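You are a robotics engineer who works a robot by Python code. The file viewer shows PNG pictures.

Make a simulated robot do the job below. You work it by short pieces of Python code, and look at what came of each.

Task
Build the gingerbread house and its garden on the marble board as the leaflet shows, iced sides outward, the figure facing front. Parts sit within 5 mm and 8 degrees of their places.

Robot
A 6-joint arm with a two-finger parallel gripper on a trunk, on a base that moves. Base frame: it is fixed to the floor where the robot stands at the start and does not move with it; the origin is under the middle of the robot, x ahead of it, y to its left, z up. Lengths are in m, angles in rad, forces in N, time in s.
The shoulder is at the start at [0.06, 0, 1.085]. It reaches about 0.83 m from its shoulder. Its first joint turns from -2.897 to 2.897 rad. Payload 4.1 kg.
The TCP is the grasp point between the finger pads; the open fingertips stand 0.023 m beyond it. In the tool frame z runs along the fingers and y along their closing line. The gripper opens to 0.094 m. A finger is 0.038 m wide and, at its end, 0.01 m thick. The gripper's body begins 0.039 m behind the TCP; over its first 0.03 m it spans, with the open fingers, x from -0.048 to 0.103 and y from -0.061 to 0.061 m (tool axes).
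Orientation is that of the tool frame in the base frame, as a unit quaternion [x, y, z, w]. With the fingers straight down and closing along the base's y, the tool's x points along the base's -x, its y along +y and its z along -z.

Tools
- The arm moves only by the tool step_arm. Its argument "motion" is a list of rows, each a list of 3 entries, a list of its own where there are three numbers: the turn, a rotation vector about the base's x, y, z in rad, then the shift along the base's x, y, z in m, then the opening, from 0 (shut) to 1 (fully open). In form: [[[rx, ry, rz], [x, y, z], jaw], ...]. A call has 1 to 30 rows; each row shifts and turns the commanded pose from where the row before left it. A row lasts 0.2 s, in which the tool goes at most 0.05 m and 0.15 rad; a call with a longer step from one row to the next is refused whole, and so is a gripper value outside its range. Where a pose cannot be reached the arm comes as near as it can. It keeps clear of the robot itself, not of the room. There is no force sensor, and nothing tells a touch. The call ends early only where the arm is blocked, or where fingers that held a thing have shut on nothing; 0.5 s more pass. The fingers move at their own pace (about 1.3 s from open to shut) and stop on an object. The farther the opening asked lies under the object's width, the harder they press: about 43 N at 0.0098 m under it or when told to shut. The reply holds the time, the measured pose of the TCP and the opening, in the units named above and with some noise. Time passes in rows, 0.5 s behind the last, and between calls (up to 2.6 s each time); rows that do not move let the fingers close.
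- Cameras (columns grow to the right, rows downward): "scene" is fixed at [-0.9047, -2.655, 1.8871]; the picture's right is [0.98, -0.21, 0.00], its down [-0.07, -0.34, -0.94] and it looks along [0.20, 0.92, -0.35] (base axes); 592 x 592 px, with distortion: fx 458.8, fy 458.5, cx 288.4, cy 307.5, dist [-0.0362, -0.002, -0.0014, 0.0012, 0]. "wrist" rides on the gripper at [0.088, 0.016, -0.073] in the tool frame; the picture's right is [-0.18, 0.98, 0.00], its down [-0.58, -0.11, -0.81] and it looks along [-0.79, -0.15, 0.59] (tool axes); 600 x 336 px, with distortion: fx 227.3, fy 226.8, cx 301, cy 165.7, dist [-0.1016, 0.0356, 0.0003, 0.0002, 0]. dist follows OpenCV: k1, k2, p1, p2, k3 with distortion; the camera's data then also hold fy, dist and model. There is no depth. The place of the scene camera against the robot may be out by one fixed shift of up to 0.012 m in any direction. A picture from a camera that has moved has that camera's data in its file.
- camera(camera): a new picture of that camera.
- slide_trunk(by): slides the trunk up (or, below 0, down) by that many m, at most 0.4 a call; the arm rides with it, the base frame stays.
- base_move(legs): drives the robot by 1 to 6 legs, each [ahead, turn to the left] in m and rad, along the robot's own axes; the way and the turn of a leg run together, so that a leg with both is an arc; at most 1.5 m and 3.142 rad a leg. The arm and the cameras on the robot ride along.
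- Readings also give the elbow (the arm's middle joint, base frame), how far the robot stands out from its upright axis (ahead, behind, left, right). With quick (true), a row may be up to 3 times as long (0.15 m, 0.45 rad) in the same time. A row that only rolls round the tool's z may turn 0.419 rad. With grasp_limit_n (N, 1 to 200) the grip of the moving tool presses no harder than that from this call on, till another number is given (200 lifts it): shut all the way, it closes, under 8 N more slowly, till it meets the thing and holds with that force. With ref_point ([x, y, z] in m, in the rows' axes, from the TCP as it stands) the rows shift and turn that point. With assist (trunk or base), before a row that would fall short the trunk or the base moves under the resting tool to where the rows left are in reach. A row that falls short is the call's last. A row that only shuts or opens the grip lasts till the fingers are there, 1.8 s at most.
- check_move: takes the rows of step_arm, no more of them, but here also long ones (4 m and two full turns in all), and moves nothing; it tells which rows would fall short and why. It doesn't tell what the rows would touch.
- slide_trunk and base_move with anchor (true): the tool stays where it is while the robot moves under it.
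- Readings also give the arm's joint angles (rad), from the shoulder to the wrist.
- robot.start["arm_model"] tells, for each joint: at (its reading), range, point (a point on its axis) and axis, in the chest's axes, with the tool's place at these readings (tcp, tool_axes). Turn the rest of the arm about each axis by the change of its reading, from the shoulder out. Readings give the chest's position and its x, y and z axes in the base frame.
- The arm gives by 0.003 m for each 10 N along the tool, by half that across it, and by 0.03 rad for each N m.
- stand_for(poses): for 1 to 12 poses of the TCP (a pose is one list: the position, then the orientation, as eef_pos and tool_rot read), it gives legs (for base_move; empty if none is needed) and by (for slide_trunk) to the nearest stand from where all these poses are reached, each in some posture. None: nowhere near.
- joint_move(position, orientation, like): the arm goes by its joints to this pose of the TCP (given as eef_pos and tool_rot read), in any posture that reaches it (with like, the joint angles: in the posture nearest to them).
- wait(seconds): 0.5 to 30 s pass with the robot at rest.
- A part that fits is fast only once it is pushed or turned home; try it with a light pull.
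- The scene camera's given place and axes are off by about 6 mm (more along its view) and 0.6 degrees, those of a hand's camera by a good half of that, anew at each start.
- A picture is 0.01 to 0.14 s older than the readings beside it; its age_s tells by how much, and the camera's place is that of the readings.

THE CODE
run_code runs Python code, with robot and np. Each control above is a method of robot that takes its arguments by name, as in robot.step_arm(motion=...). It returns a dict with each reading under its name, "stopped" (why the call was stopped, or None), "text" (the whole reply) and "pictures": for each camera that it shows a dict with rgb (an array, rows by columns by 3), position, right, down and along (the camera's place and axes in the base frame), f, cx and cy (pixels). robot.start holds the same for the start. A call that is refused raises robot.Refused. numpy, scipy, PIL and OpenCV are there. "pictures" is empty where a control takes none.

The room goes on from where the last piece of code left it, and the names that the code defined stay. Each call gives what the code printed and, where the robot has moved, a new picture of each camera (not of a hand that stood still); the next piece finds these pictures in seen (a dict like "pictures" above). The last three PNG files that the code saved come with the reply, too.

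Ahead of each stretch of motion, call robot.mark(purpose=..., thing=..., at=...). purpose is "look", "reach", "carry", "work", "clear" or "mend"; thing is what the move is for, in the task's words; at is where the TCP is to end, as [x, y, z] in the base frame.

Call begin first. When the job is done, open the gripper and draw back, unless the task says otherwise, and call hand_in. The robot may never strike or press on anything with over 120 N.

Request:
begin()

```text
The code runs in /workdir/runs/start0.
clock: 0.0
eef_pos: [0.3281, -0.2573, 1.1335]
tool_rot: [0.001, 1.0, 0.0, 0.001]
grip_width: 0.0941
joint angles: [0.77, 0.026, 0.0, 1.909, 0.0, 1.206, -0.77]
elbow: [0.0933, -0.035, 1.3939]
trunk travel left (down, up): [-0.515, 0.075]
robot x, y, heading: [-0.0022, 0.0002, 0.003]
stands out: [0.38, 0.255, 0.273, 0.32]
chest position: [-0.0001, 0.0003, 1.0838]
chest axes: [[1.0, 0.0, 0.0], [0.0, 1.0, 0.0], [0.0, 0.0, 1.0]]
at 0 s; pictures: scene, wrist
```

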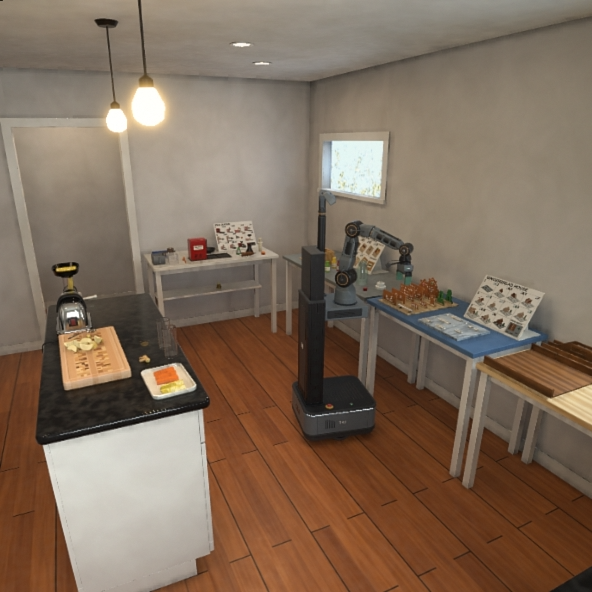

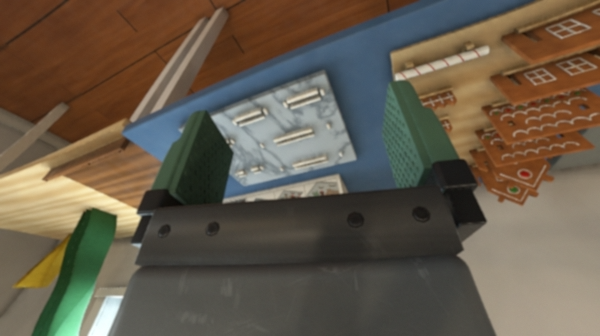

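```python
import pprint
s=robot.start
for k,v in s.items():
    if k!='pictures': print(k, v)
for n,p in s['pictures'].items():
    print(n,{k:v for k,v in p.items() if k!='rgb'})
from PIL import Image
im=Image.fromarray(s['pictures']['scene']['rgb'])
im.crop((340,200,580,400)).resize((1200,1000),Image.LANCZOS).save('a.png')
im=Image.fromarray(s['pictures']['wrist']['rgb'])
im.rotate(180).resize((1800,1008),Image.LANCZOS).save('b.png')
```

```text
stopped None
text clock: 0.0
eef_pos: [0.3281, -0.2573, 1.1335]
tool_rot: [0.001, 1.0, 0.0, 0.001]
grip_width: 0.0941
joint angles: [0.77, 0.026, 0.0, 1.909, 0.0, 1.206, -0.77]
elbow: [0.0933, -0.035, 1.3939]
trunk travel left (down, up): [-0.515, 0.075]
robot x, y, heading: [-0.0022, 0.0002, 0.003]
stands out: [0.38, 0.255, 0.273, 0.32]
chest position: [-0.0001, 0.0003, 1.0838]
chest axes: [[1.0, 0.0, 0.0], [0.0, 1.0, 0.0], [0.0, 0.0, 1.0]]
clock 0.0
eef_pos [0.3281, -0.2573, 1.1335]
tool_rot [0.001, 1.0, 0.0, 0.001]
grip_width 0.0941
joint angles [0.77, 0.026, 0.0, 1.909, 0.0, 1.206, -0.77]
elbow [0.0933, -0.035, 1.3939]
trunk travel left (down, up) [-0.515, 0.075]
robot x, y, heading [-0.0022, 0.0002, 0.003]
stands out [0.38, 0.255, 0.273, 0.32]
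chest position [-0.0001, 0.0003, 1.0838]
chest axes [[1.0, 0.0, 0.0], [0.0, 1.0, 0.0], [0.0, 0.0, 1.0]]
arm_model {'at': [0.76899, 0.02635, 0.0, 1.90887, 0.0, 1.20637, -0.76917], 'range': [[-2.86234, 2.86234], [-1.46608, 2.05949], [0.0, 0.0], [0.03491, 2.56563], [-2.86234, 2.86234], [-2.00713, 2.00713], [-3.00197, 3.00197]], 'point': [[0.06, 0.0, -0.1608], [0.06, 0.0, 0.0001], [0.0618, -0.0017, 0.0937], [0.092, -0.0309, 0.3112], [0.1736, -0.1099, 0.3066], [0.3274, -0.2588, 0.225], [0.3274, -0.2588, 0.155]], 'axis': [[0.0, 0.0, -1.0], [0.6955, 0.7186, 0.0], [0.0, 0.0, 0.0], [0.6955, 0.7186, 0.0], [0.6714, -0.6498, -0.3564], [0.6955, 0.7186, -0.0001], [-0.0001, 0.0, -1.0]], 'slides': [False, False, False, False, False, False, False], 'tcp': [0.3274, -0.2588, 0.048], 'tool_axes': [[-1.0, -0.0001, 0.0001], [-0.0001, 1.0, 0.0], [-0.0001, 0.0, -1.0]]}
scene {'position': array([-0.9047, -2.655 ,  1.8871]), 'right': array([ 0.9775, -0.2107,  0.    ]), 'down': array([-0.0728, -0.3376, -0.9385]), 'along': array([ 0.1978,  0.9174, -0.3453]), 'f': 458.8, 'cx': 288.4, 'cy': 307.5, 'fy': 458.5, 'dist': array([-0.0362, -0.002 , -0.0014,  0.0012,  0.    ]), 'model': 'radial', 'age_s': 0.109}
wrist {'position': array([ 0.2399, -0.2427,  1.2065]), 'right': array([1.832e-01, 9.831e-01, 8.000e-04]), 'down': array([ 0.5814, -0.109 ,  0.8063]), 'along': array([ 0.7928, -0.1472, -0.5915]), 'f': 227.3, 'cx': 301.0, 'cy': 165.7, 'fy': 226.8, 'dist': array([-0.1016,  0.0356,  0.0003,  0.0002,  0.    ]), 'model': 'radial', 'age_s': 0.055}
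at 0 s; pictures: a.png, b.png
```

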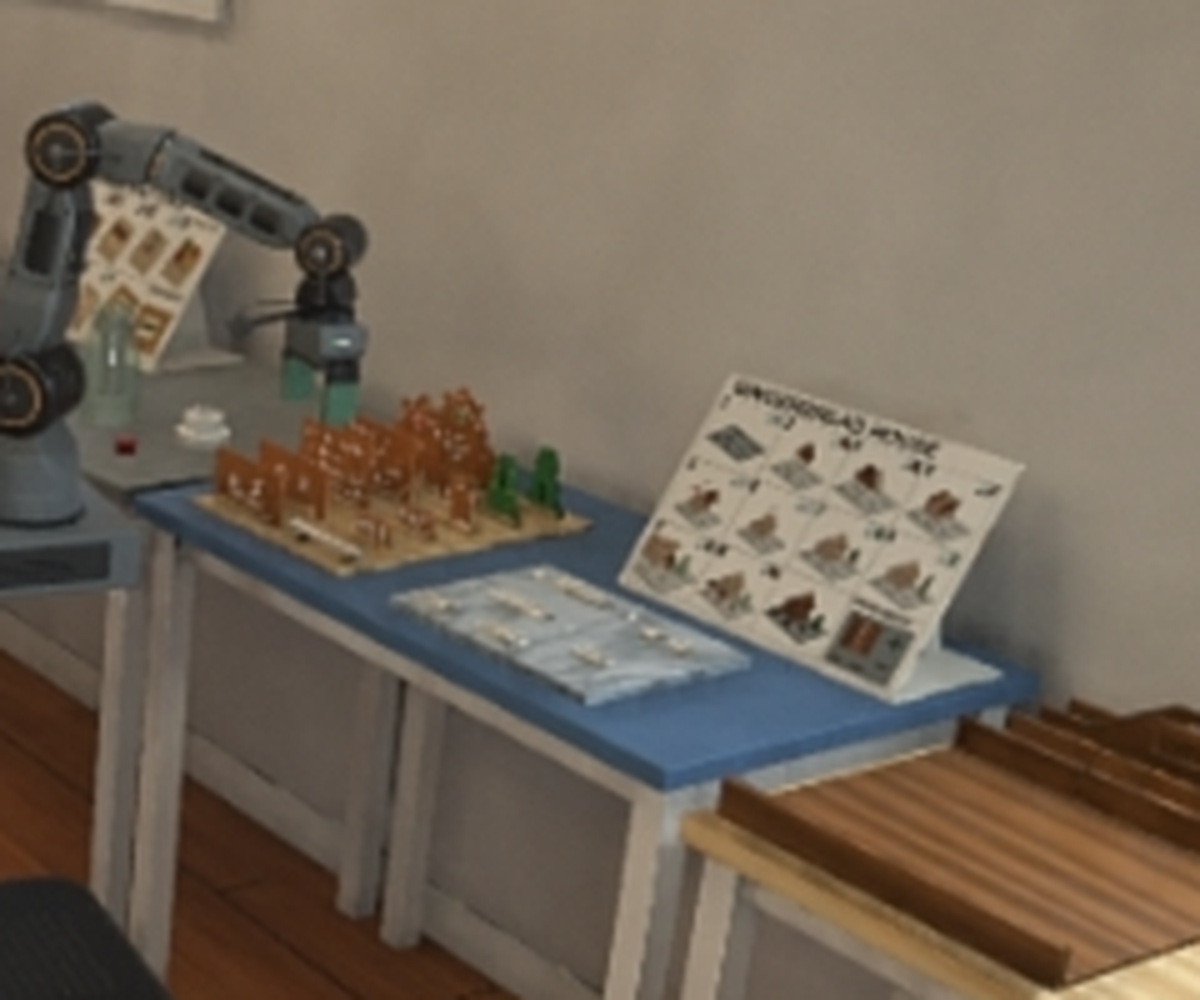

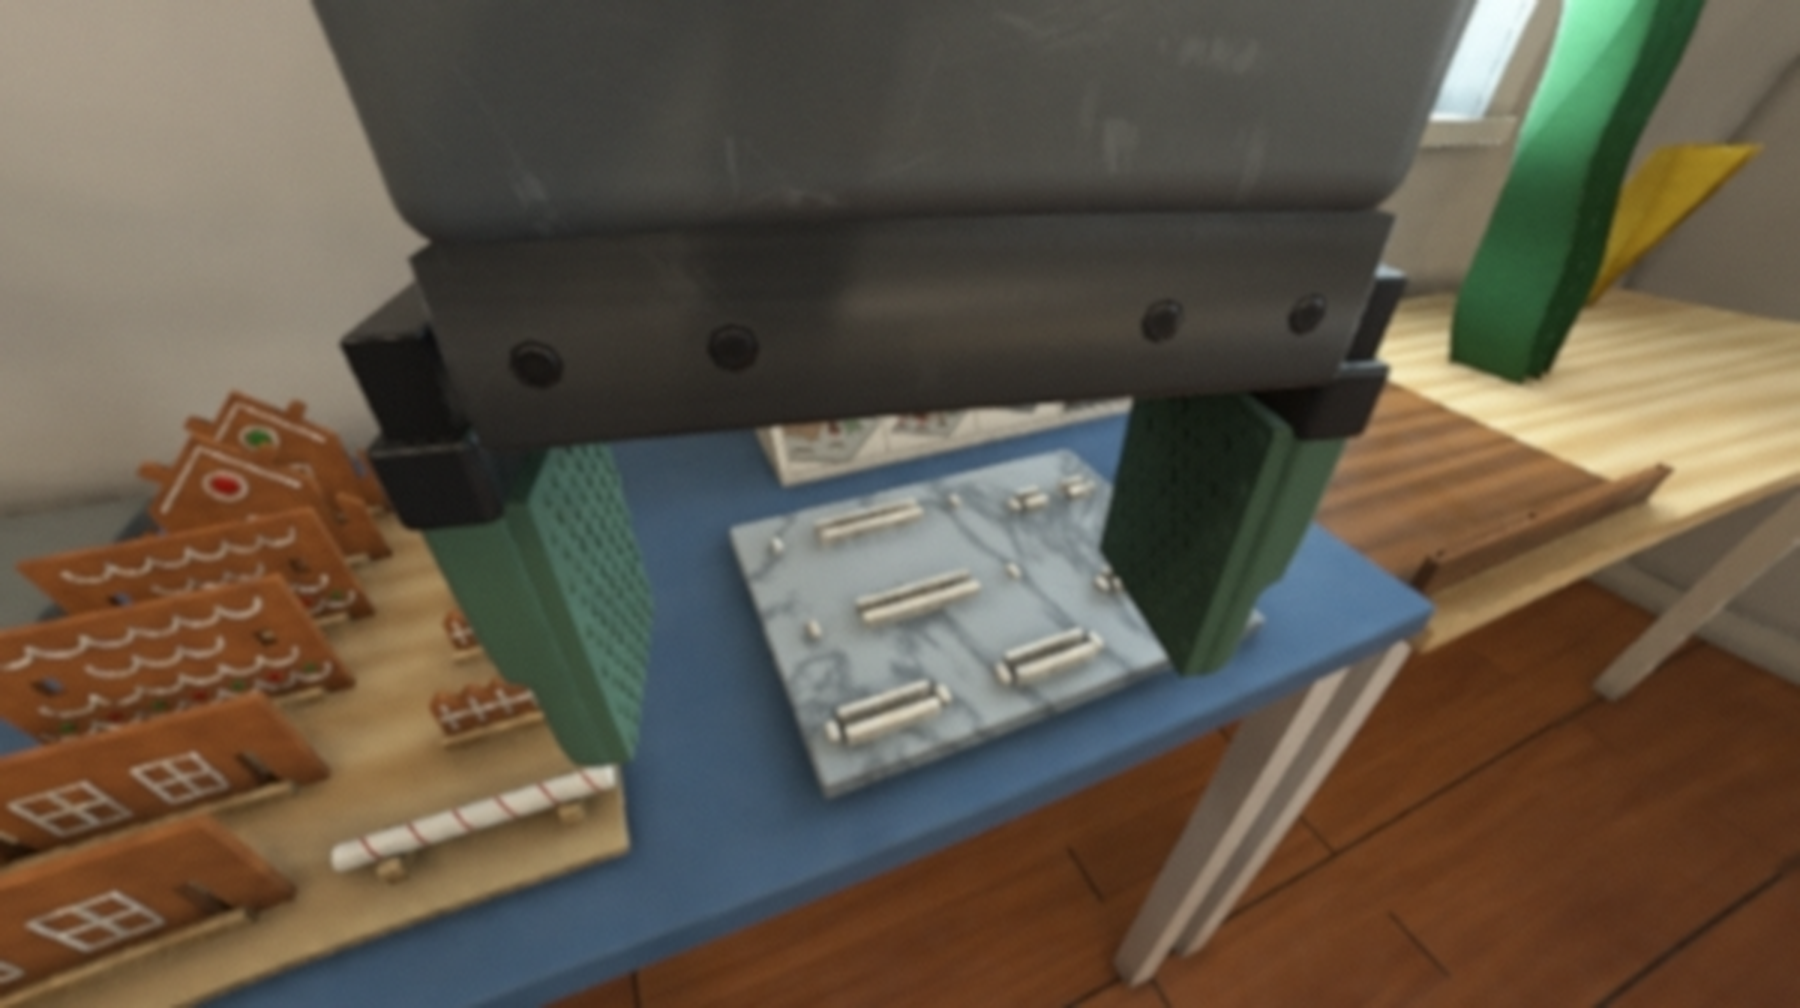

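```python
import cv2, numpy as np
from PIL import Image, ImageDraw
from scipy.spatial.transform import Rotation as Rot
np.set_printoptions(precision=4,suppress=True,linewidth=160)
def Kof(p): return np.array([[p['f'],0,p['cx']],[0,p['fy'],p['cy']],[0,0,1.]])
def Rof(p): return np.array([p['right'],p['down'],p['along']],float)
def ray(p,uv):
    n=cv2.undistortPointsIter(np.array([[uv]],float),Kof(p),np.array(p['dist'],float),None,None,(3,100,1e-9))[0,0]
    d=Rof(p).T@np.array([n[0],n[1],1.]); return np.array(p['position'],float),d/np.linalg.norm(d)
def proj(p,P):
    P=np.atleast_2d(np.array(P,float)); c=(P-np.array(p['position']))@Rof(p).T
    x=c[:,0]/c[:,2]; y=c[:,1]/c[:,2]; r2=x*x+y*y
    k1,k2,p1,p2,k3=p['dist']
    s=1+k1*r2+k2*r2*r2+k3*r2**3
    xd=x*s+2*p1*x*y+p2*(r2+2*x*x); yd=y*s+p1*(r2+2*y*y)+2*p2*x*y
    uv=np.stack([p['f']*xd+p['cx'],p['fy']*yd+p['cy']],1)
    uv[c[:,2]<=0.005]=np.nan
    return uv
def onz(p,uv,z):
    o,d=ray(p,uv); return o+d*(z-o[2])/d[2]
def onplane(p,uv,P0,n):
    o,d=ray(p,uv); n=np.array(n,float); return o+d*((np.array(P0)-o)@n)/(d@n)
def tri(*obs):
    A=np.zeros((3,3));b=np.zeros(3);rs=[]
    for p,uv in obs:
        o,d=ray(p,uv);M=np.eye(3)-np.outer(d,d);A+=M;b+=M@o;rs.append((o,M))
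    X=np.linalg.solve(A,b)
    return X,[round(float(np.linalg.norm(M@(X-o)))*1000,1) for o,M in rs]
S0=s['pictures']['scene'];W0=s['pictures']['wrist']
def sc(x,y): return (340+(x+.5)/5-.5,200+(y+.5)/5-.5)
def wr(x,y): return (599-((x+.5)/3-.5),335-((y+.5)/3-.5))
for n,a,b in [('board near left',sc(390,598),wr(829,790)),('board far left',sc(545,565),wr(731,528)),('board far right',sc(751,657),wr(1072,450)),('board near right',sc(588,697),wr(1262,620)),
  ('table corner',sc(667,770),wr(1432,603)),('leaflet bl',sc(620,583),wr(785,485)),('rack near right',sc(340,572),wr(628,845))]:
    print(n,*tri((S0,a),(W0,b)))
def avg(cam,n=8):
    ps=[robot.camera(camera=cam)['pictures'][cam] for i in range(n)]
    p=dict(ps[-1]); p['rgb']=np.mean([q['rgb'].astype(float) for q in ps],0)
    for k in ['position','right','down','along']: p[k]=np.mean([q[k] for q in ps],0)
    return p
r=robot.camera(camera='scene'); print(r['text'])
SA=avg('scene',12)
im=Image.fromarray(SA['rgb'].astype(np.uint8))
im.crop((455,265,555,350)).resize((1200,1020),Image.BICUBIC).save('a.png')
im.crop((370,260,470,330)).resize((1400,980),Image.BICUBIC).save('b.png')
```

```text
board near left [ 0.4477 -0.2415  0.8422] [12.2, 12.2]
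board far left [ 0.6878 -0.1899  0.8534] [14.4, 14.4]
board far right [ 0.7599 -0.5162  0.8522] [11.3, 11.3]
board near right [ 0.5199 -0.5687  0.8455] [11.2, 11.2]
table corner [ 0.5173 -0.7305  0.8325] [11.8, 11.8]
leaflet bl [ 0.7662 -0.2374  0.8394] [12.9, 12.9]
rack near right [ 0.4379 -0.126   0.8329] [12.3, 12.3]
taken
at 0 s; pictures: a.png, b.png
```

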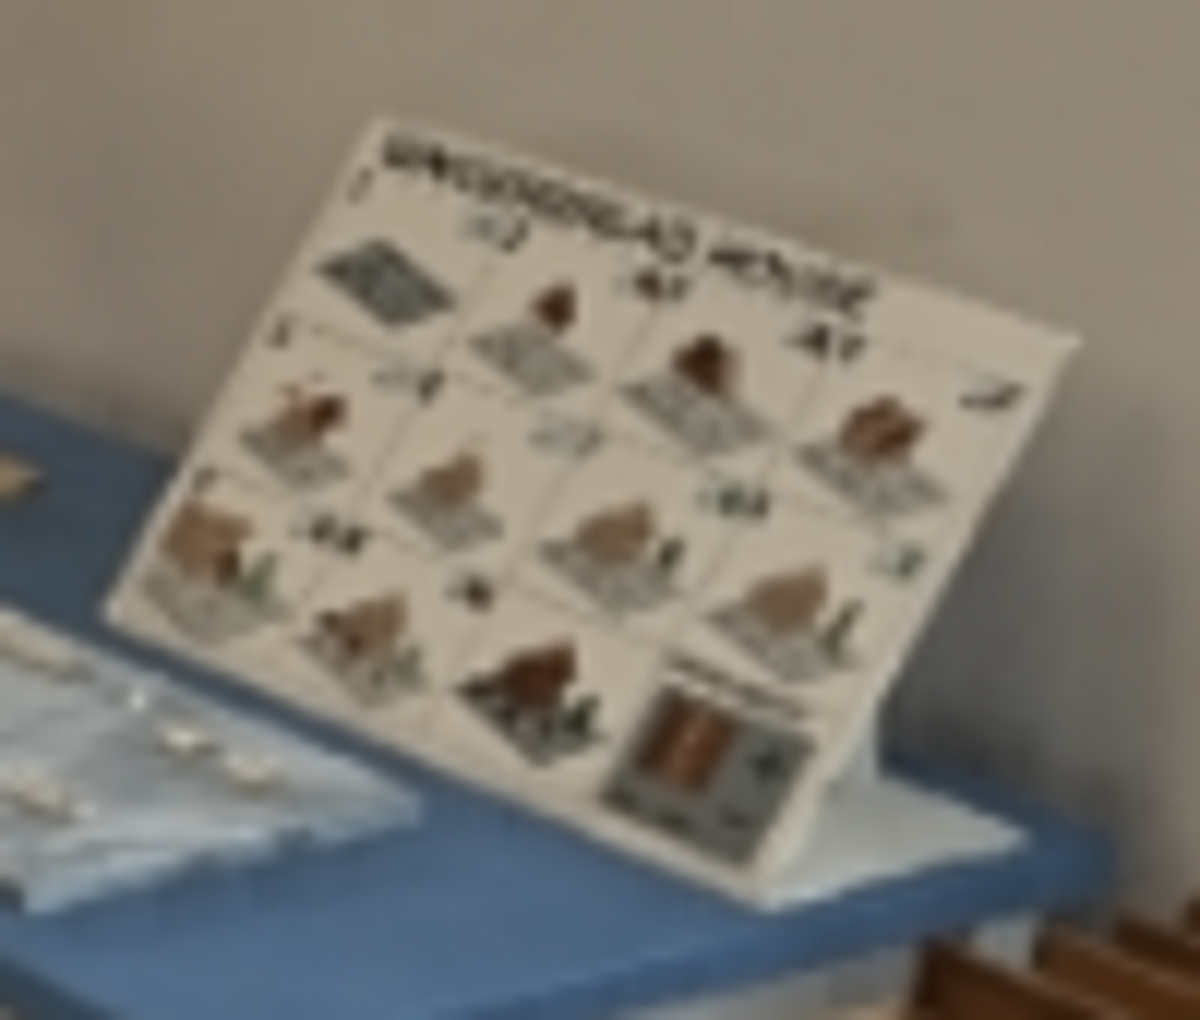

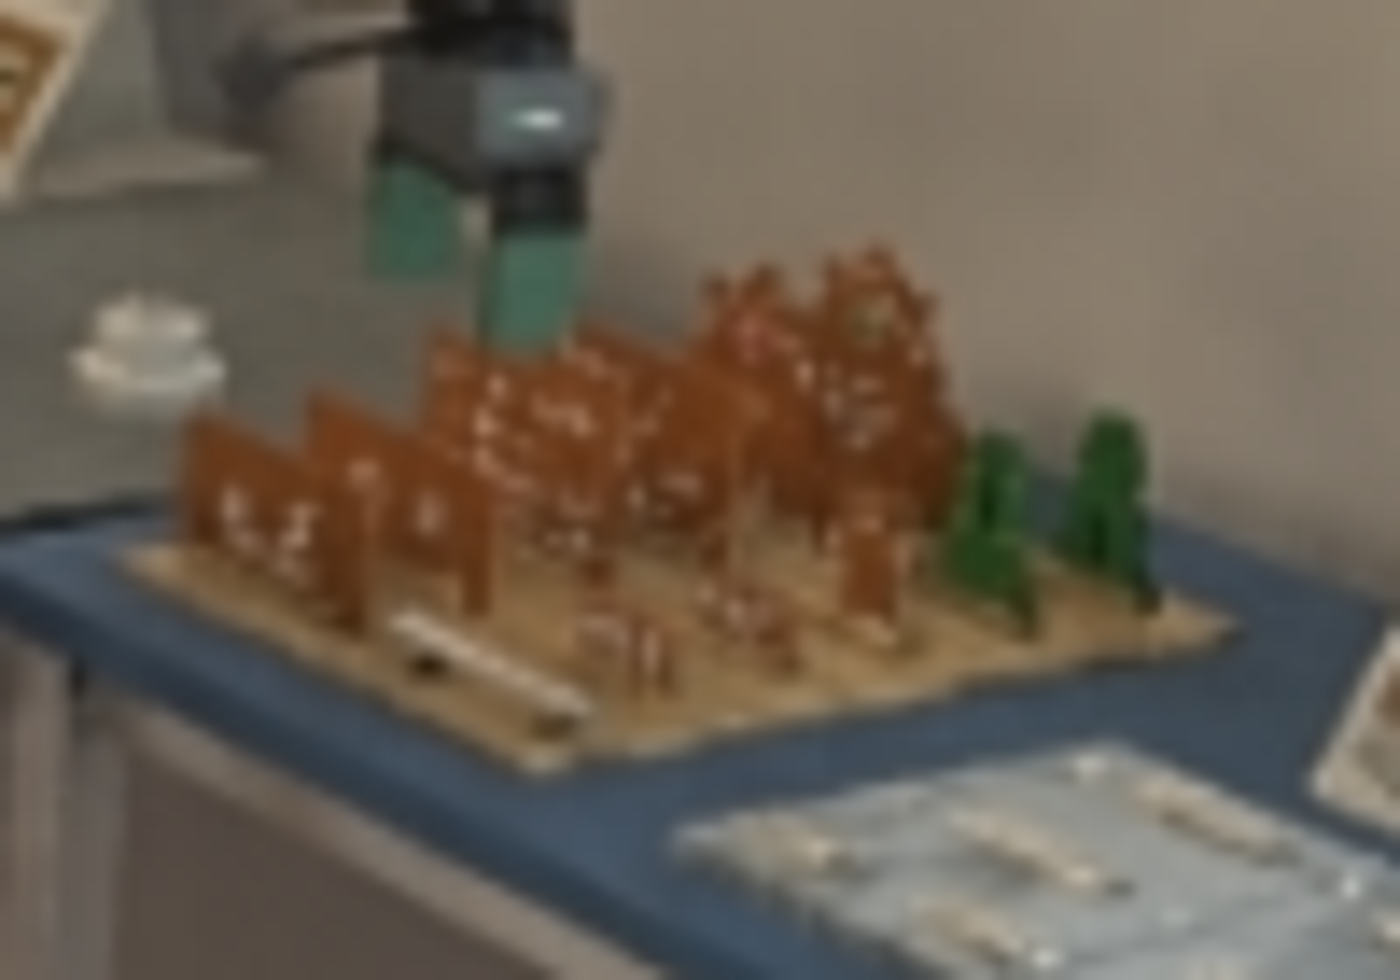

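```python
def sc2(x,y): return (455+(x+.5)/12-.5,265+(y+.5)/12-.5)
ang=np.radians(12.4); U=np.array([np.cos(ang),np.sin(ang),0]); V=np.array([-np.sin(ang),np.cos(ang),0]); Z=np.array([0,0,1.])
for z in (0.82,0.83,0.84,0.85):
  print(z,[onz(W0,wr(*q),z) for q in [(829,790),(731,528),(1072,450),(1262,620)]])
  print('  S',[onz(S0,sc(*q),z) for q in [(390,598),(545,565),(751,657),(588,697)]])
bl=tri((S0,sc2(103,612)),(W0,wr(785,485)))[0]
o,d=ray(S0,sc2(103,612)); blS=o+d*((bl-o)@d); print(bl,blS)
br=onz(S0,sc2(762,900),blS[2]); print(br,np.linalg.norm(br-blS))
e=(br-blS)/np.linalg.norm(br-blS)
tl=onplane(S0,sc2(378,120),blS,e); tr=onplane(S0,sc2(1078,338),br,e); print(tl,tr,np.linalg.norm(tl-blS),np.linalg.norm(tr-br))
AM=s['arm_model']
def fk(q):
    T=np.eye(4); pts=[]
    for i in range(7):
        a=np.array(AM['axis'][i]);p=np.array(AM['point'][i]); pts.append((T@np.r_[p,1])[:3])
        if np.linalg.norm(a)<.5: continue
        R=Rot.from_rotvec(a/np.linalg.norm(a)*(q[i]-AM['at'][i])).as_matrix()
        M=np.eye(4);M[:3,:3]=R;M[:3,3]=p-R@p;T=T@M
    return (T@np.r_[AM['tcp'],1])[:3],T[:3,:3]@np.array(AM['tool_axes']).T,pts
im=Image.fromarray(SA['rgb'].astype(np.uint8))
im.crop((270,170,570,500)).resize((1050,1155),Image.BICUBIC).save('a.png')
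for n,uv in [('leg1',(369,400)),('leg2',(455,476)),('leg3',(420,389)),('leg4',(513,454))]: print(n,onz(S0,uv,0))
```

```text
0.82 [array([ 0.4751, -0.2446,  0.82  ]), array([ 0.7564, -0.1837,  0.82  ]), array([ 0.8296, -0.5495,  0.82  ]), array([ 0.5549, -0.601 ,  0.82  ])]
  S [array([ 0.458 , -0.2017,  0.82  ]), array([ 0.7124, -0.1374,  0.82  ]), array([ 0.7898, -0.4695,  0.82  ]), array([ 0.5359, -0.532 ,  0.82  ])]
0.83 [array([ 0.469 , -0.2445,  0.83  ]), array([ 0.7431, -0.1853,  0.83  ]), array([ 0.8144, -0.5415,  0.83  ]), array([ 0.5467, -0.5917,  0.83  ])]
  S [array([ 0.4452, -0.2247,  0.83  ]), array([ 0.6973, -0.161 ,  0.83  ]), array([ 0.774, -0.49 ,  0.83 ]), array([ 0.5224, -0.5519,  0.83  ])]
0.84 [array([ 0.4629, -0.2445,  0.84  ]), array([ 0.7297, -0.1868,  0.84  ]), array([ 0.7991, -0.5336,  0.84  ]), array([ 0.5386, -0.5824,  0.84  ])]
  S [array([ 0.4325, -0.2477,  0.84  ]), array([ 0.6821, -0.1846,  0.84  ]), array([ 0.7581, -0.5105,  0.84  ]), array([ 0.5089, -0.5718,  0.84  ])]
0.85 [array([ 0.4568, -0.2444,  0.85  ]), array([ 0.7163, -0.1883,  0.85  ]), array([ 0.7839, -0.5257,  0.85  ]), array([ 0.5304, -0.5732,  0.85  ])]
  S [array([ 0.4197, -0.2707,  0.85  ]), array([ 0.667 , -0.2082,  0.85  ]), array([ 0.7422, -0.531 ,  0.85  ]), array([ 0.4954, -0.5917,  0.85  ])]
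[ 0.7615 -0.2375  0.8436] [ 0.7548 -0.2372  0.8336]
[ 0.8499 -0.6411  0.8336] 0.41486145593411067
[ 0.9013 -0.2028  1.0864] [ 0.9947 -0.607   1.0899] 0.2942400684455851 0.2963577971364983
leg1 [0.3475 0.2077 0.    ]
leg2 [ 0.5336 -0.7119  0.    ]
leg3 [0.8103 0.2751 0.    ]
leg4 [ 1.0084 -0.6106  0.    ]
at 0 s; pictures: a.png
```

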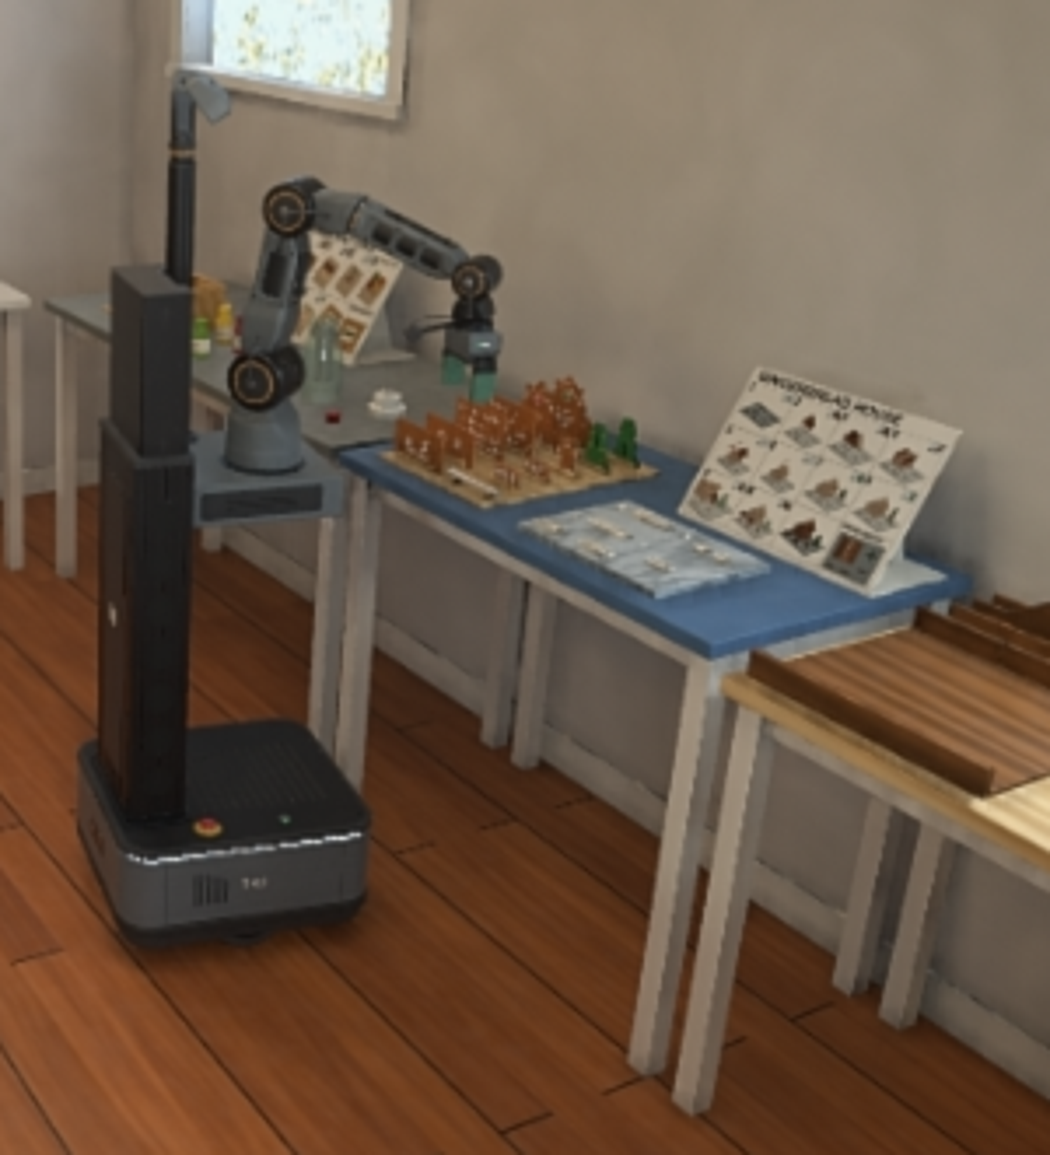

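```python
def sc3(x,y): return (270+(x+.5)/3.5-.5,170+(y+.5)/3.5-.5)
print(proj(S0,[[0.06,0,1.085],[0.3281,-0.2573,1.1335]]),sc3(263,378),sc3(468,380))
for yy in (-0.08,-0.1,-0.12,-0.15):
    print(yy,[onplane(S0,sc3(*q),[0,yy,0],[0,1,0]) for q in [(343,476),(341,516),(195,488),(195,527)]])
print([onz(S0,sc3(*q),0.86) for q in [(343,476),(305,432),(195,488),(192,436)]])
for q in [(339,452),(712,644),(975,575)]:
    P=onz(S0,sc3(*q),0.825); print(P,P@U,P@V)
im.crop((315,270,395,340)).resize((1120,980),Image.BICUBIC).save('a.png')
def Rtool(yaw,pitch=0,roll=0):
    return (Rot.from_rotvec([0,0,yaw])*Rot.from_rotvec([0,-pitch,0])*Rot.from_rotvec([roll,0,0])*Rot.from_quat([0,1,0,0]))
def uvz(u,v,z): return u*U+v*V+z*Z
ps=[list(uvz(.78,0,.98))+list(Rtool(ang-np.pi/2).as_quat()),list(uvz(.78,0,1.12))+list(Rtool(ang-np.pi/2).as_quat()),list(uvz(.62,-.63,.9))+list(Rtool(ang).as_quat()),list(uvz(.42,-.15,.86))+list(Rtool(ang-np.pi/2).as_quat())]
print(robot.stand_for(poses=ps)['text'])
```

```text
[[349.0072 273.7356]
 [406.9881 274.9598]] (344.7857142857143, 277.6428571428571) (403.3571428571429, 278.2142857142857)
-0.08 [array([ 0.1663, -0.08  ,  0.8904]), array([ 0.1674, -0.08  ,  0.8121]), array([-0.1136, -0.08  ,  0.8891]), array([-0.1114, -0.08  ,  0.814 ])]
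-0.1 [array([ 0.158 , -0.1   ,  0.8981]), array([ 0.1591, -0.1   ,  0.8205]), array([-0.1197, -0.1   ,  0.8969]), array([-0.1175, -0.1   ,  0.8223])]
-0.12 [array([ 0.1497, -0.12  ,  0.9059]), array([ 0.1508, -0.12  ,  0.8288]), array([-0.1259, -0.12  ,  0.9046]), array([-0.1237, -0.12  ,  0.8307])]
-0.15 [array([ 0.1372, -0.15  ,  0.9175]), array([ 0.1383, -0.15  ,  0.8413]), array([-0.1351, -0.15  ,  0.9162]), array([-0.1329, -0.15  ,  0.8432])]
[array([ 0.199 , -0.0015,  0.86  ]), array([0.2201, 0.2612, 0.86  ]), array([-0.0905, -0.0049,  0.86  ]), array([-0.011 ,  0.2851,  0.86  ])]
[0.2811 0.2247 0.825 ] 0.3228235109817458 0.1590609688181911
[ 0.5079 -0.7312  0.825 ] 0.3390612148508048 -0.8232579094253555
[ 1.0921 -0.5941  0.825 ] 0.9390187813817056 -0.8147482709518932
legs: None
by: None
at 0 s; pictures: scene, wrist, a.png
```

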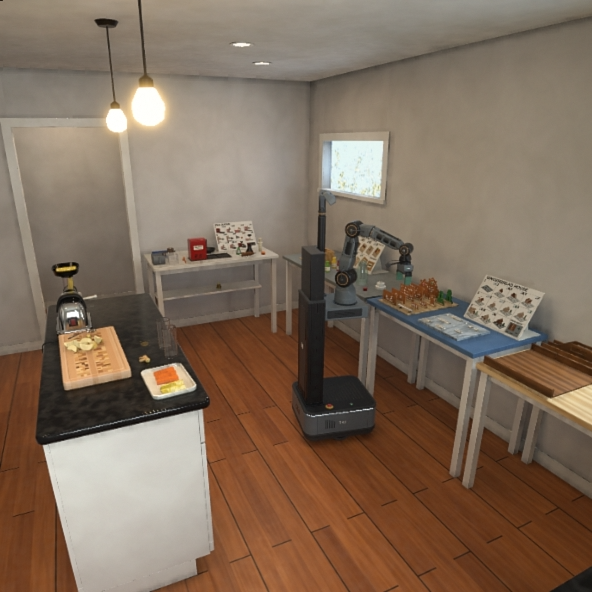

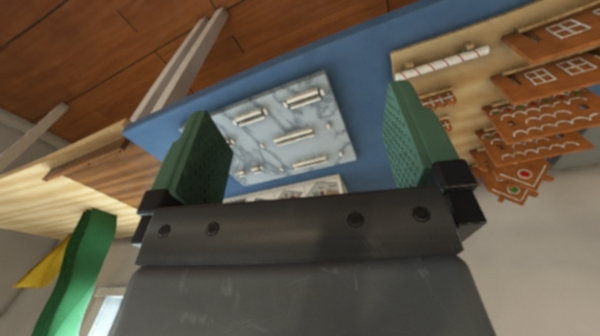

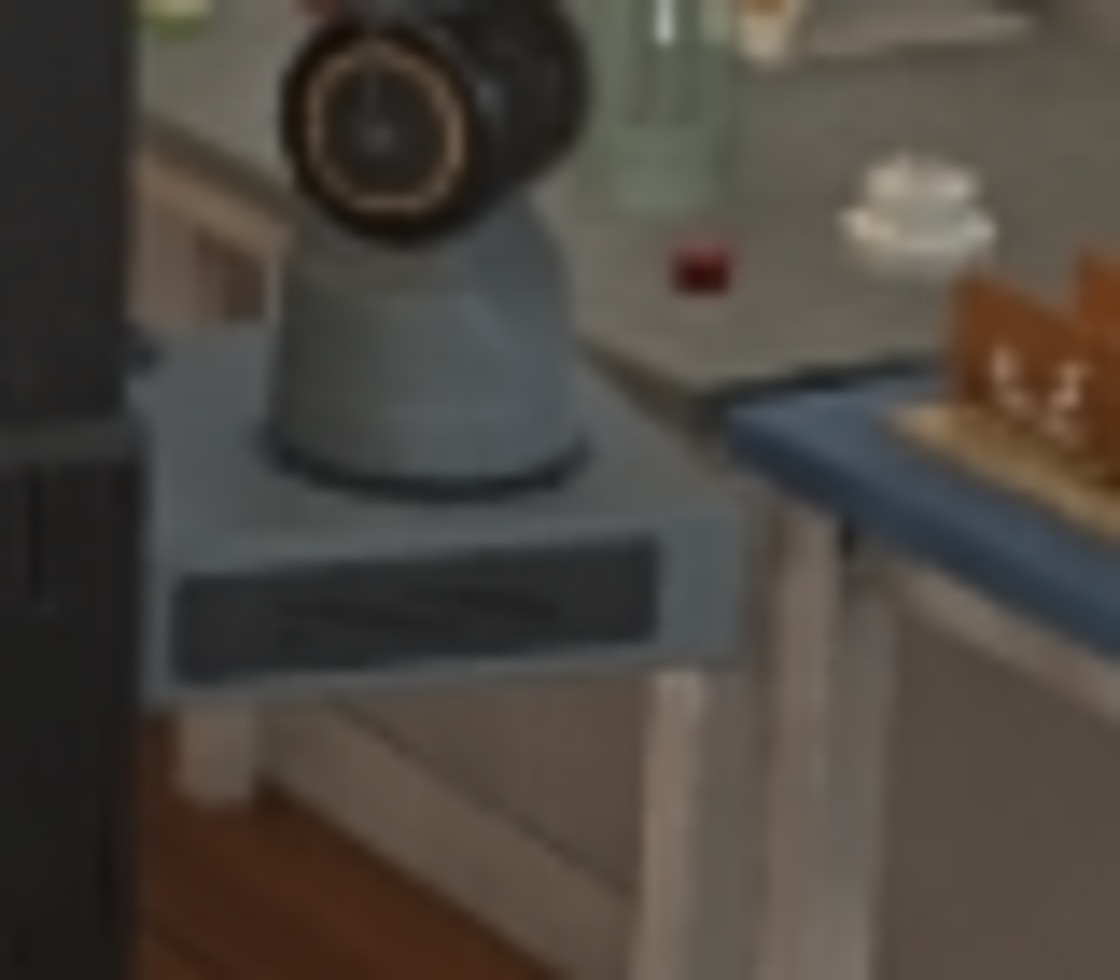

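```python
def T(P): return np.array([P@U,P@V,P[2]])
WA=avg('wrist',10)
for n,q in [('wall1 br',(293,895)),('wall2 br',(328,775)),('roof1 br',(352,685)),('roof2 br',(375,610)),('gable1 br',(390,553)),('gable2 br',(392,510)),('rack corner',(628,845)),('stick l',(335,858)),('stick r',(612,775)),('fence1',(440,740)),('fence2',(452,655)),('table edge',(1432,603)),('table edge2',(520,962))]:
    print(n,T(onz(W0,wr(*q),0.84)),T(onz(W0,wr(*q),0.83)))
def sc4(x,y): return (370+(x+.5)/14-.5,260+(y+.5)/14-.5)
for a,b in [((875,245),(238,392)),((768,262),(196,438)),((375,490),(208,815)),((492,480),(250,695)),((622,390),(280,575)),((745,385),(313,508))]:
    X,e=tri((S0,sc4(*a)),(W0,wr(*b))); print(T(X),e)
for p in ps: print(robot.stand_for(poses=[p])['text'])
im=Image.fromarray(WA['rgb'].astype(np.uint8)).rotate(180)
im.crop((0,115,230,336)).resize((1150,1105),Image.BICUBIC).save('a.png')
im.crop((230,130,440,280)).resize((1260,900),Image.BICUBIC).save('b.png')
```

```text
wall1 br [ 0.4461 -0.0509  0.84  ] [ 0.4533 -0.0444  0.83  ]
wall2 br [ 0.5224 -0.0511  0.84  ] [ 0.5316 -0.0446  0.83  ]
roof1 br [ 0.5983 -0.0505  0.84  ] [ 0.6097 -0.044   0.83  ]
roof2 br [ 0.6782 -0.0521  0.84  ] [ 0.6917 -0.0457  0.83  ]
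gable1 br [ 0.7547 -0.0512  0.84  ] [ 0.7703 -0.0447  0.83  ]
gable2 br [ 0.8279 -0.0413  0.84  ] [ 0.8456 -0.0345  0.83  ]
rack corner [ 0.409  -0.2232  0.84  ] [ 0.4152 -0.2215  0.83  ]
stick l [ 0.4606 -0.0673  0.84  ] [ 0.4682 -0.0613  0.83  ]
stick r [ 0.458  -0.2191  0.84  ] [ 0.4656 -0.2172  0.83  ]
fence1 [ 0.5248 -0.1156  0.84  ] [ 0.5341 -0.1109  0.83  ]
fence2 [ 0.6024 -0.1164  0.84  ] [ 0.6139 -0.1117  0.83  ]
table edge [ 0.3565 -0.829   0.84  ] [ 0.3613 -0.8438  0.83  ]
table edge2 [ 0.3665 -0.166   0.84  ] [ 0.3715 -0.1626  0.83  ]
[ 0.7372 -0.0228  0.9961] [12.7, 12.7]
[ 0.678  -0.015   0.9919] [12.5, 12.5]
[ 0.4416 -0.0403  0.9055] [15.4, 15.4]
[ 0.5123 -0.0401  0.906 ] [17.9, 17.9]
[ 0.5488 -0.0751  0.9581] [13.4, 13.4]
[ 0.624  -0.0738  0.9526] [14.5, 14.5]
legs: [[0.0, -0.244], [0.3092, 0.0], [0.0, 0.244]]
by: -0.2
legs: [[0.0, -0.38], [0.4039, 0.0], [0.0, 0.642]]
by: -0.2
legs: [[0.0, -0.644], [0.375, 0.0], [0.0, 0.644]]
by: -0.2
legs: []
by: 0.0
at 0 s; pictures: scene, wrist, a.png, b.png
```

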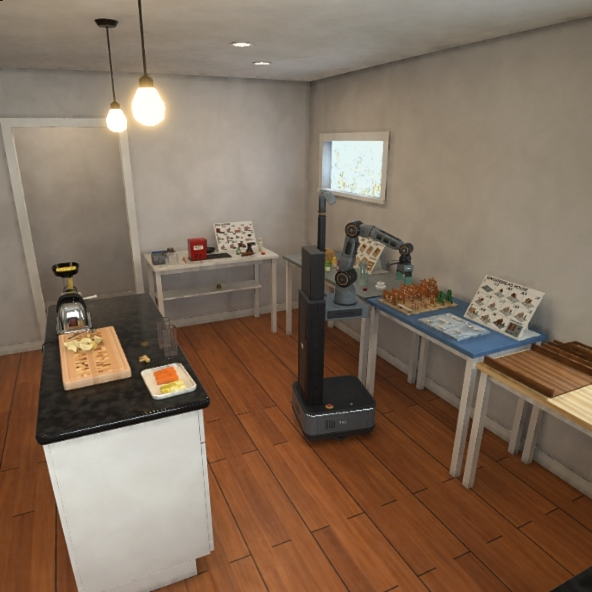

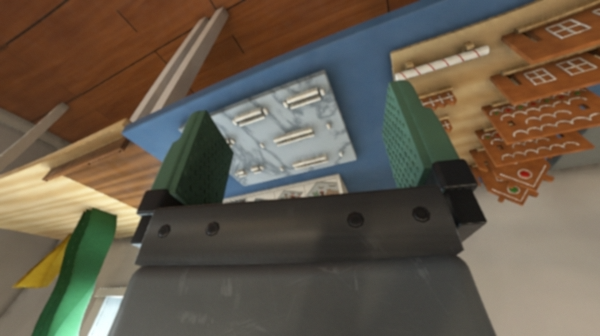

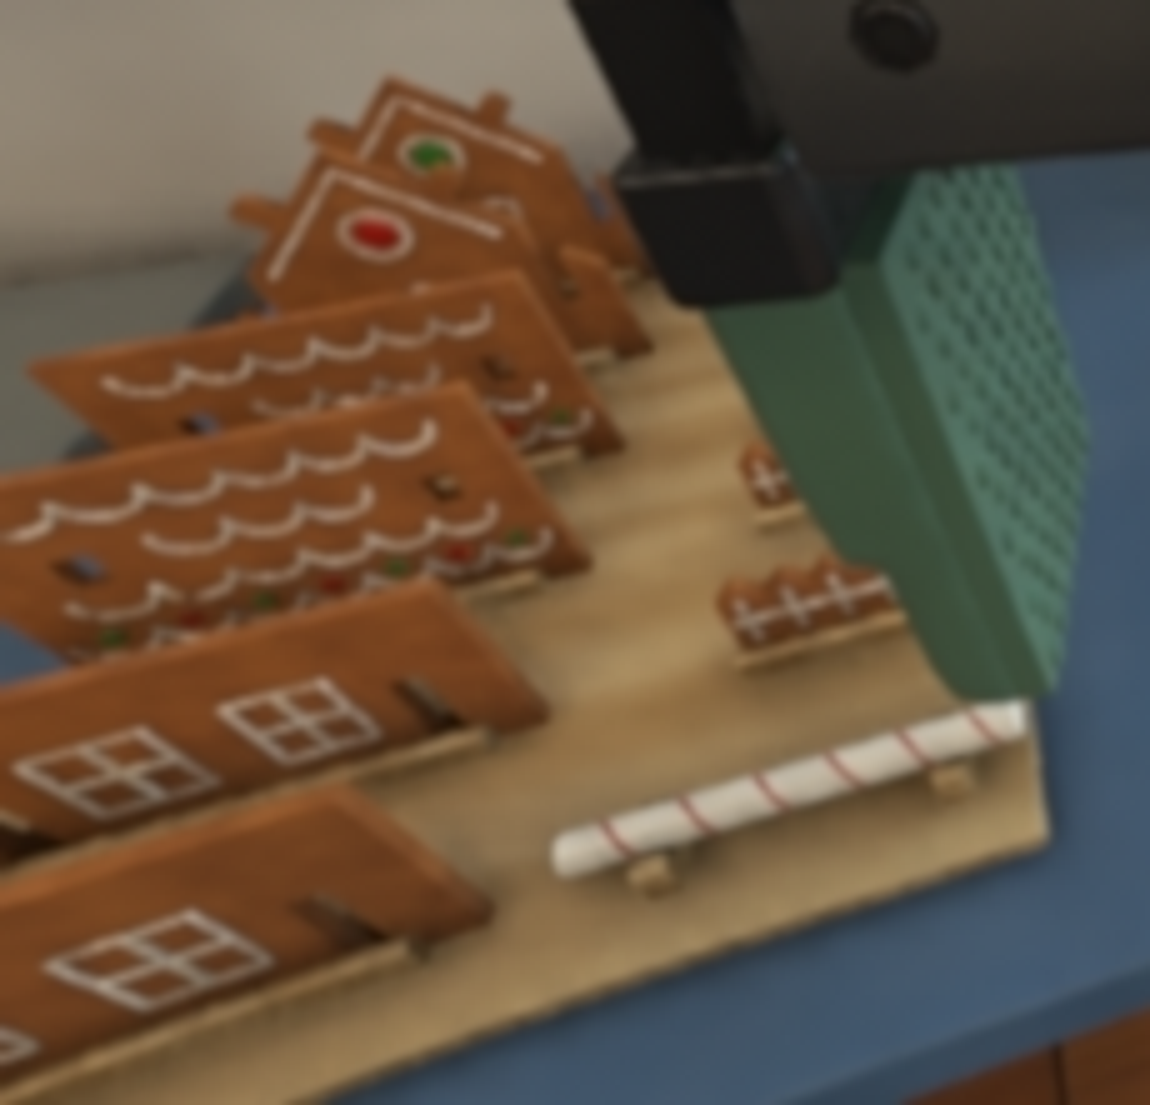

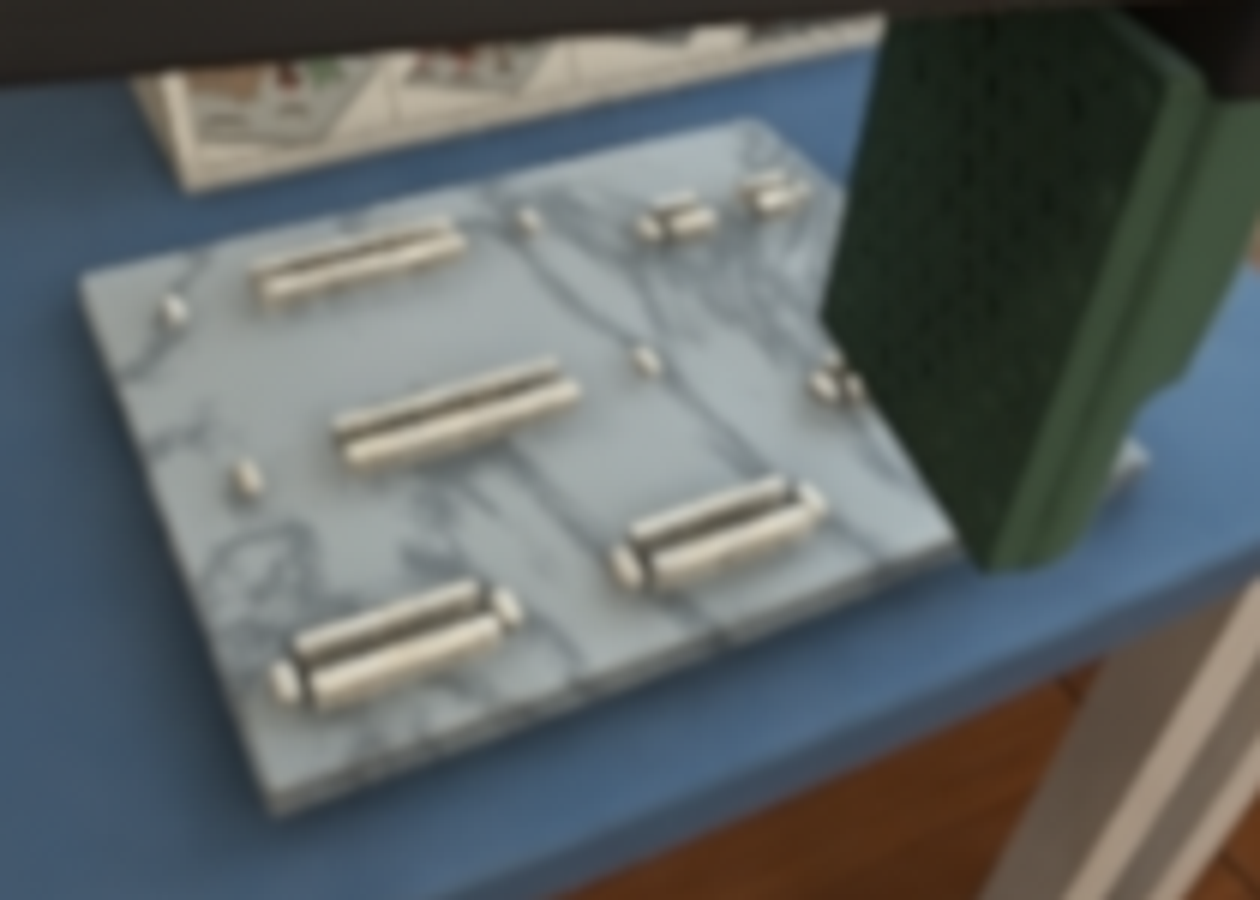

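```python
def zoom(p,box,k,pts=None,lines=None,fn='a.png',flip=False,grid=0,gain=1.0):
    x0,y0,x1,y1=box
    im=Image.fromarray(np.clip(p['rgb']*gain,0,255).astype(np.uint8)).crop(box).resize((int((x1-x0)*k),int((y1-y0)*k)),Image.BICUBIC)
    d=ImageDraw.Draw(im)
    f=lambda uv:((uv[0]-x0+.5)*k-.5,(uv[1]-y0+.5)*k-.5)
    if pts is not None:
        for uv in proj(p,pts):
            if np.isnan(uv[0]): continue
            x,y=f(uv); d.ellipse((x-2,y-2,x+2,y+2),fill=(255,0,255))
    for L in (lines or []):
        L=np.array(L,float); LL=np.concatenate([np.linspace(L[i],L[i+1],8) for i in range(len(L)-1)])
        uv=proj(p,LL); uv=[f(q) for q in uv if not np.isnan(q[0]) and abs(q).max()<2000]
        if len(uv)>1: d.line(uv,fill=(0,255,255),width=1)
    if flip: im=im.rotate(180)
    if fn: im.save(fn)
    return im
def rotcam(p,R):
    q=dict(p)
    for k in ('right','down','along'): q[k]=R.apply(p[k])
    return q
o,d=ray(SA,(403.2,278.0)); t=np.array([0.3278,-0.258,1.1325])-o; t/=np.linalg.norm(t)
Rc=Rot.from_rotvec(np.cross(d,t)); SC=rotcam(SA,Rc); print(np.degrees(Rc.magnitude()))
for n,a,b in [('board near left',sc(390,598),wr(829,790)),('board far left',sc(545,565),wr(731,528)),('board far right',sc(751,657),wr(1072,450)),('board near right',sc(588,697),wr(1262,620)),
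  ('table corner',sc(667,770),wr(1432,603)),('leaflet bl',sc(620,583),wr(785,485)),('rack near right',sc(340,572),wr(628,845)),('g2',sc4(875,245),wr(238,392)),('g1',sc4(768,262),wr(196,438))]:
    X,e=tri((SC,a),(W0,b)); print(n,T(X),e)
rect=lambda z:[[.255,.273,z],[.255,-.273,z],[-.255,-.273,z],[-.255,.273,z],[.255,.273,z]]
zoom(SC,(280,350,400,455),9,lines=[rect(0.03),rect(0.2)])
for n,uv in [('leg1',(369,400)),('leg2',(455,476)),('leg3',(420,389)),('leg4',(513,454))]: print(n,T(onz(SC,uv,0)))
for q in [(339,452),(712,644),(975,575)]: print(T(onz(SC,sc3(*q),0.84)))
zoom(SC,(340,280,560,490),5,fn='b.png')
```

```text
0.5540254420947217
board near left [ 0.393  -0.3371  0.8543] [1.8, 1.8]
board far left [ 0.6474 -0.3365  0.859 ] [0.1, 0.1]
board far right [ 0.6445 -0.6743  0.8584] [1.7, 1.7]
board near right [ 0.395  -0.6721  0.8532] [1.8, 1.8]
table corner [ 0.357  -0.8298  0.8399] [0.5, 0.5]
leaflet bl [ 0.7147 -0.4004  0.8446] [1.3, 1.3]
rack near right [ 0.4054 -0.2255  0.8488] [1.8, 1.8]
g2 [0.7898 0.0017 0.991 ] [0.2, 0.2]
g1 [0.7281 0.0101 0.9863] [1.2, 1.2]
leg1 [0.4319 0.1493 0.    ]
leg2 [ 0.4058 -0.8017  0.    ]
leg3 [0.9062 0.1155 0.    ]
leg4 [ 0.8989 -0.8059  0.    ]
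[0.3544 0.162  0.84  ]
[ 0.3576 -0.8302  0.84  ]
[ 0.9661 -0.8207  0.84  ]
at 0 s; pictures: a.png, b.png
```

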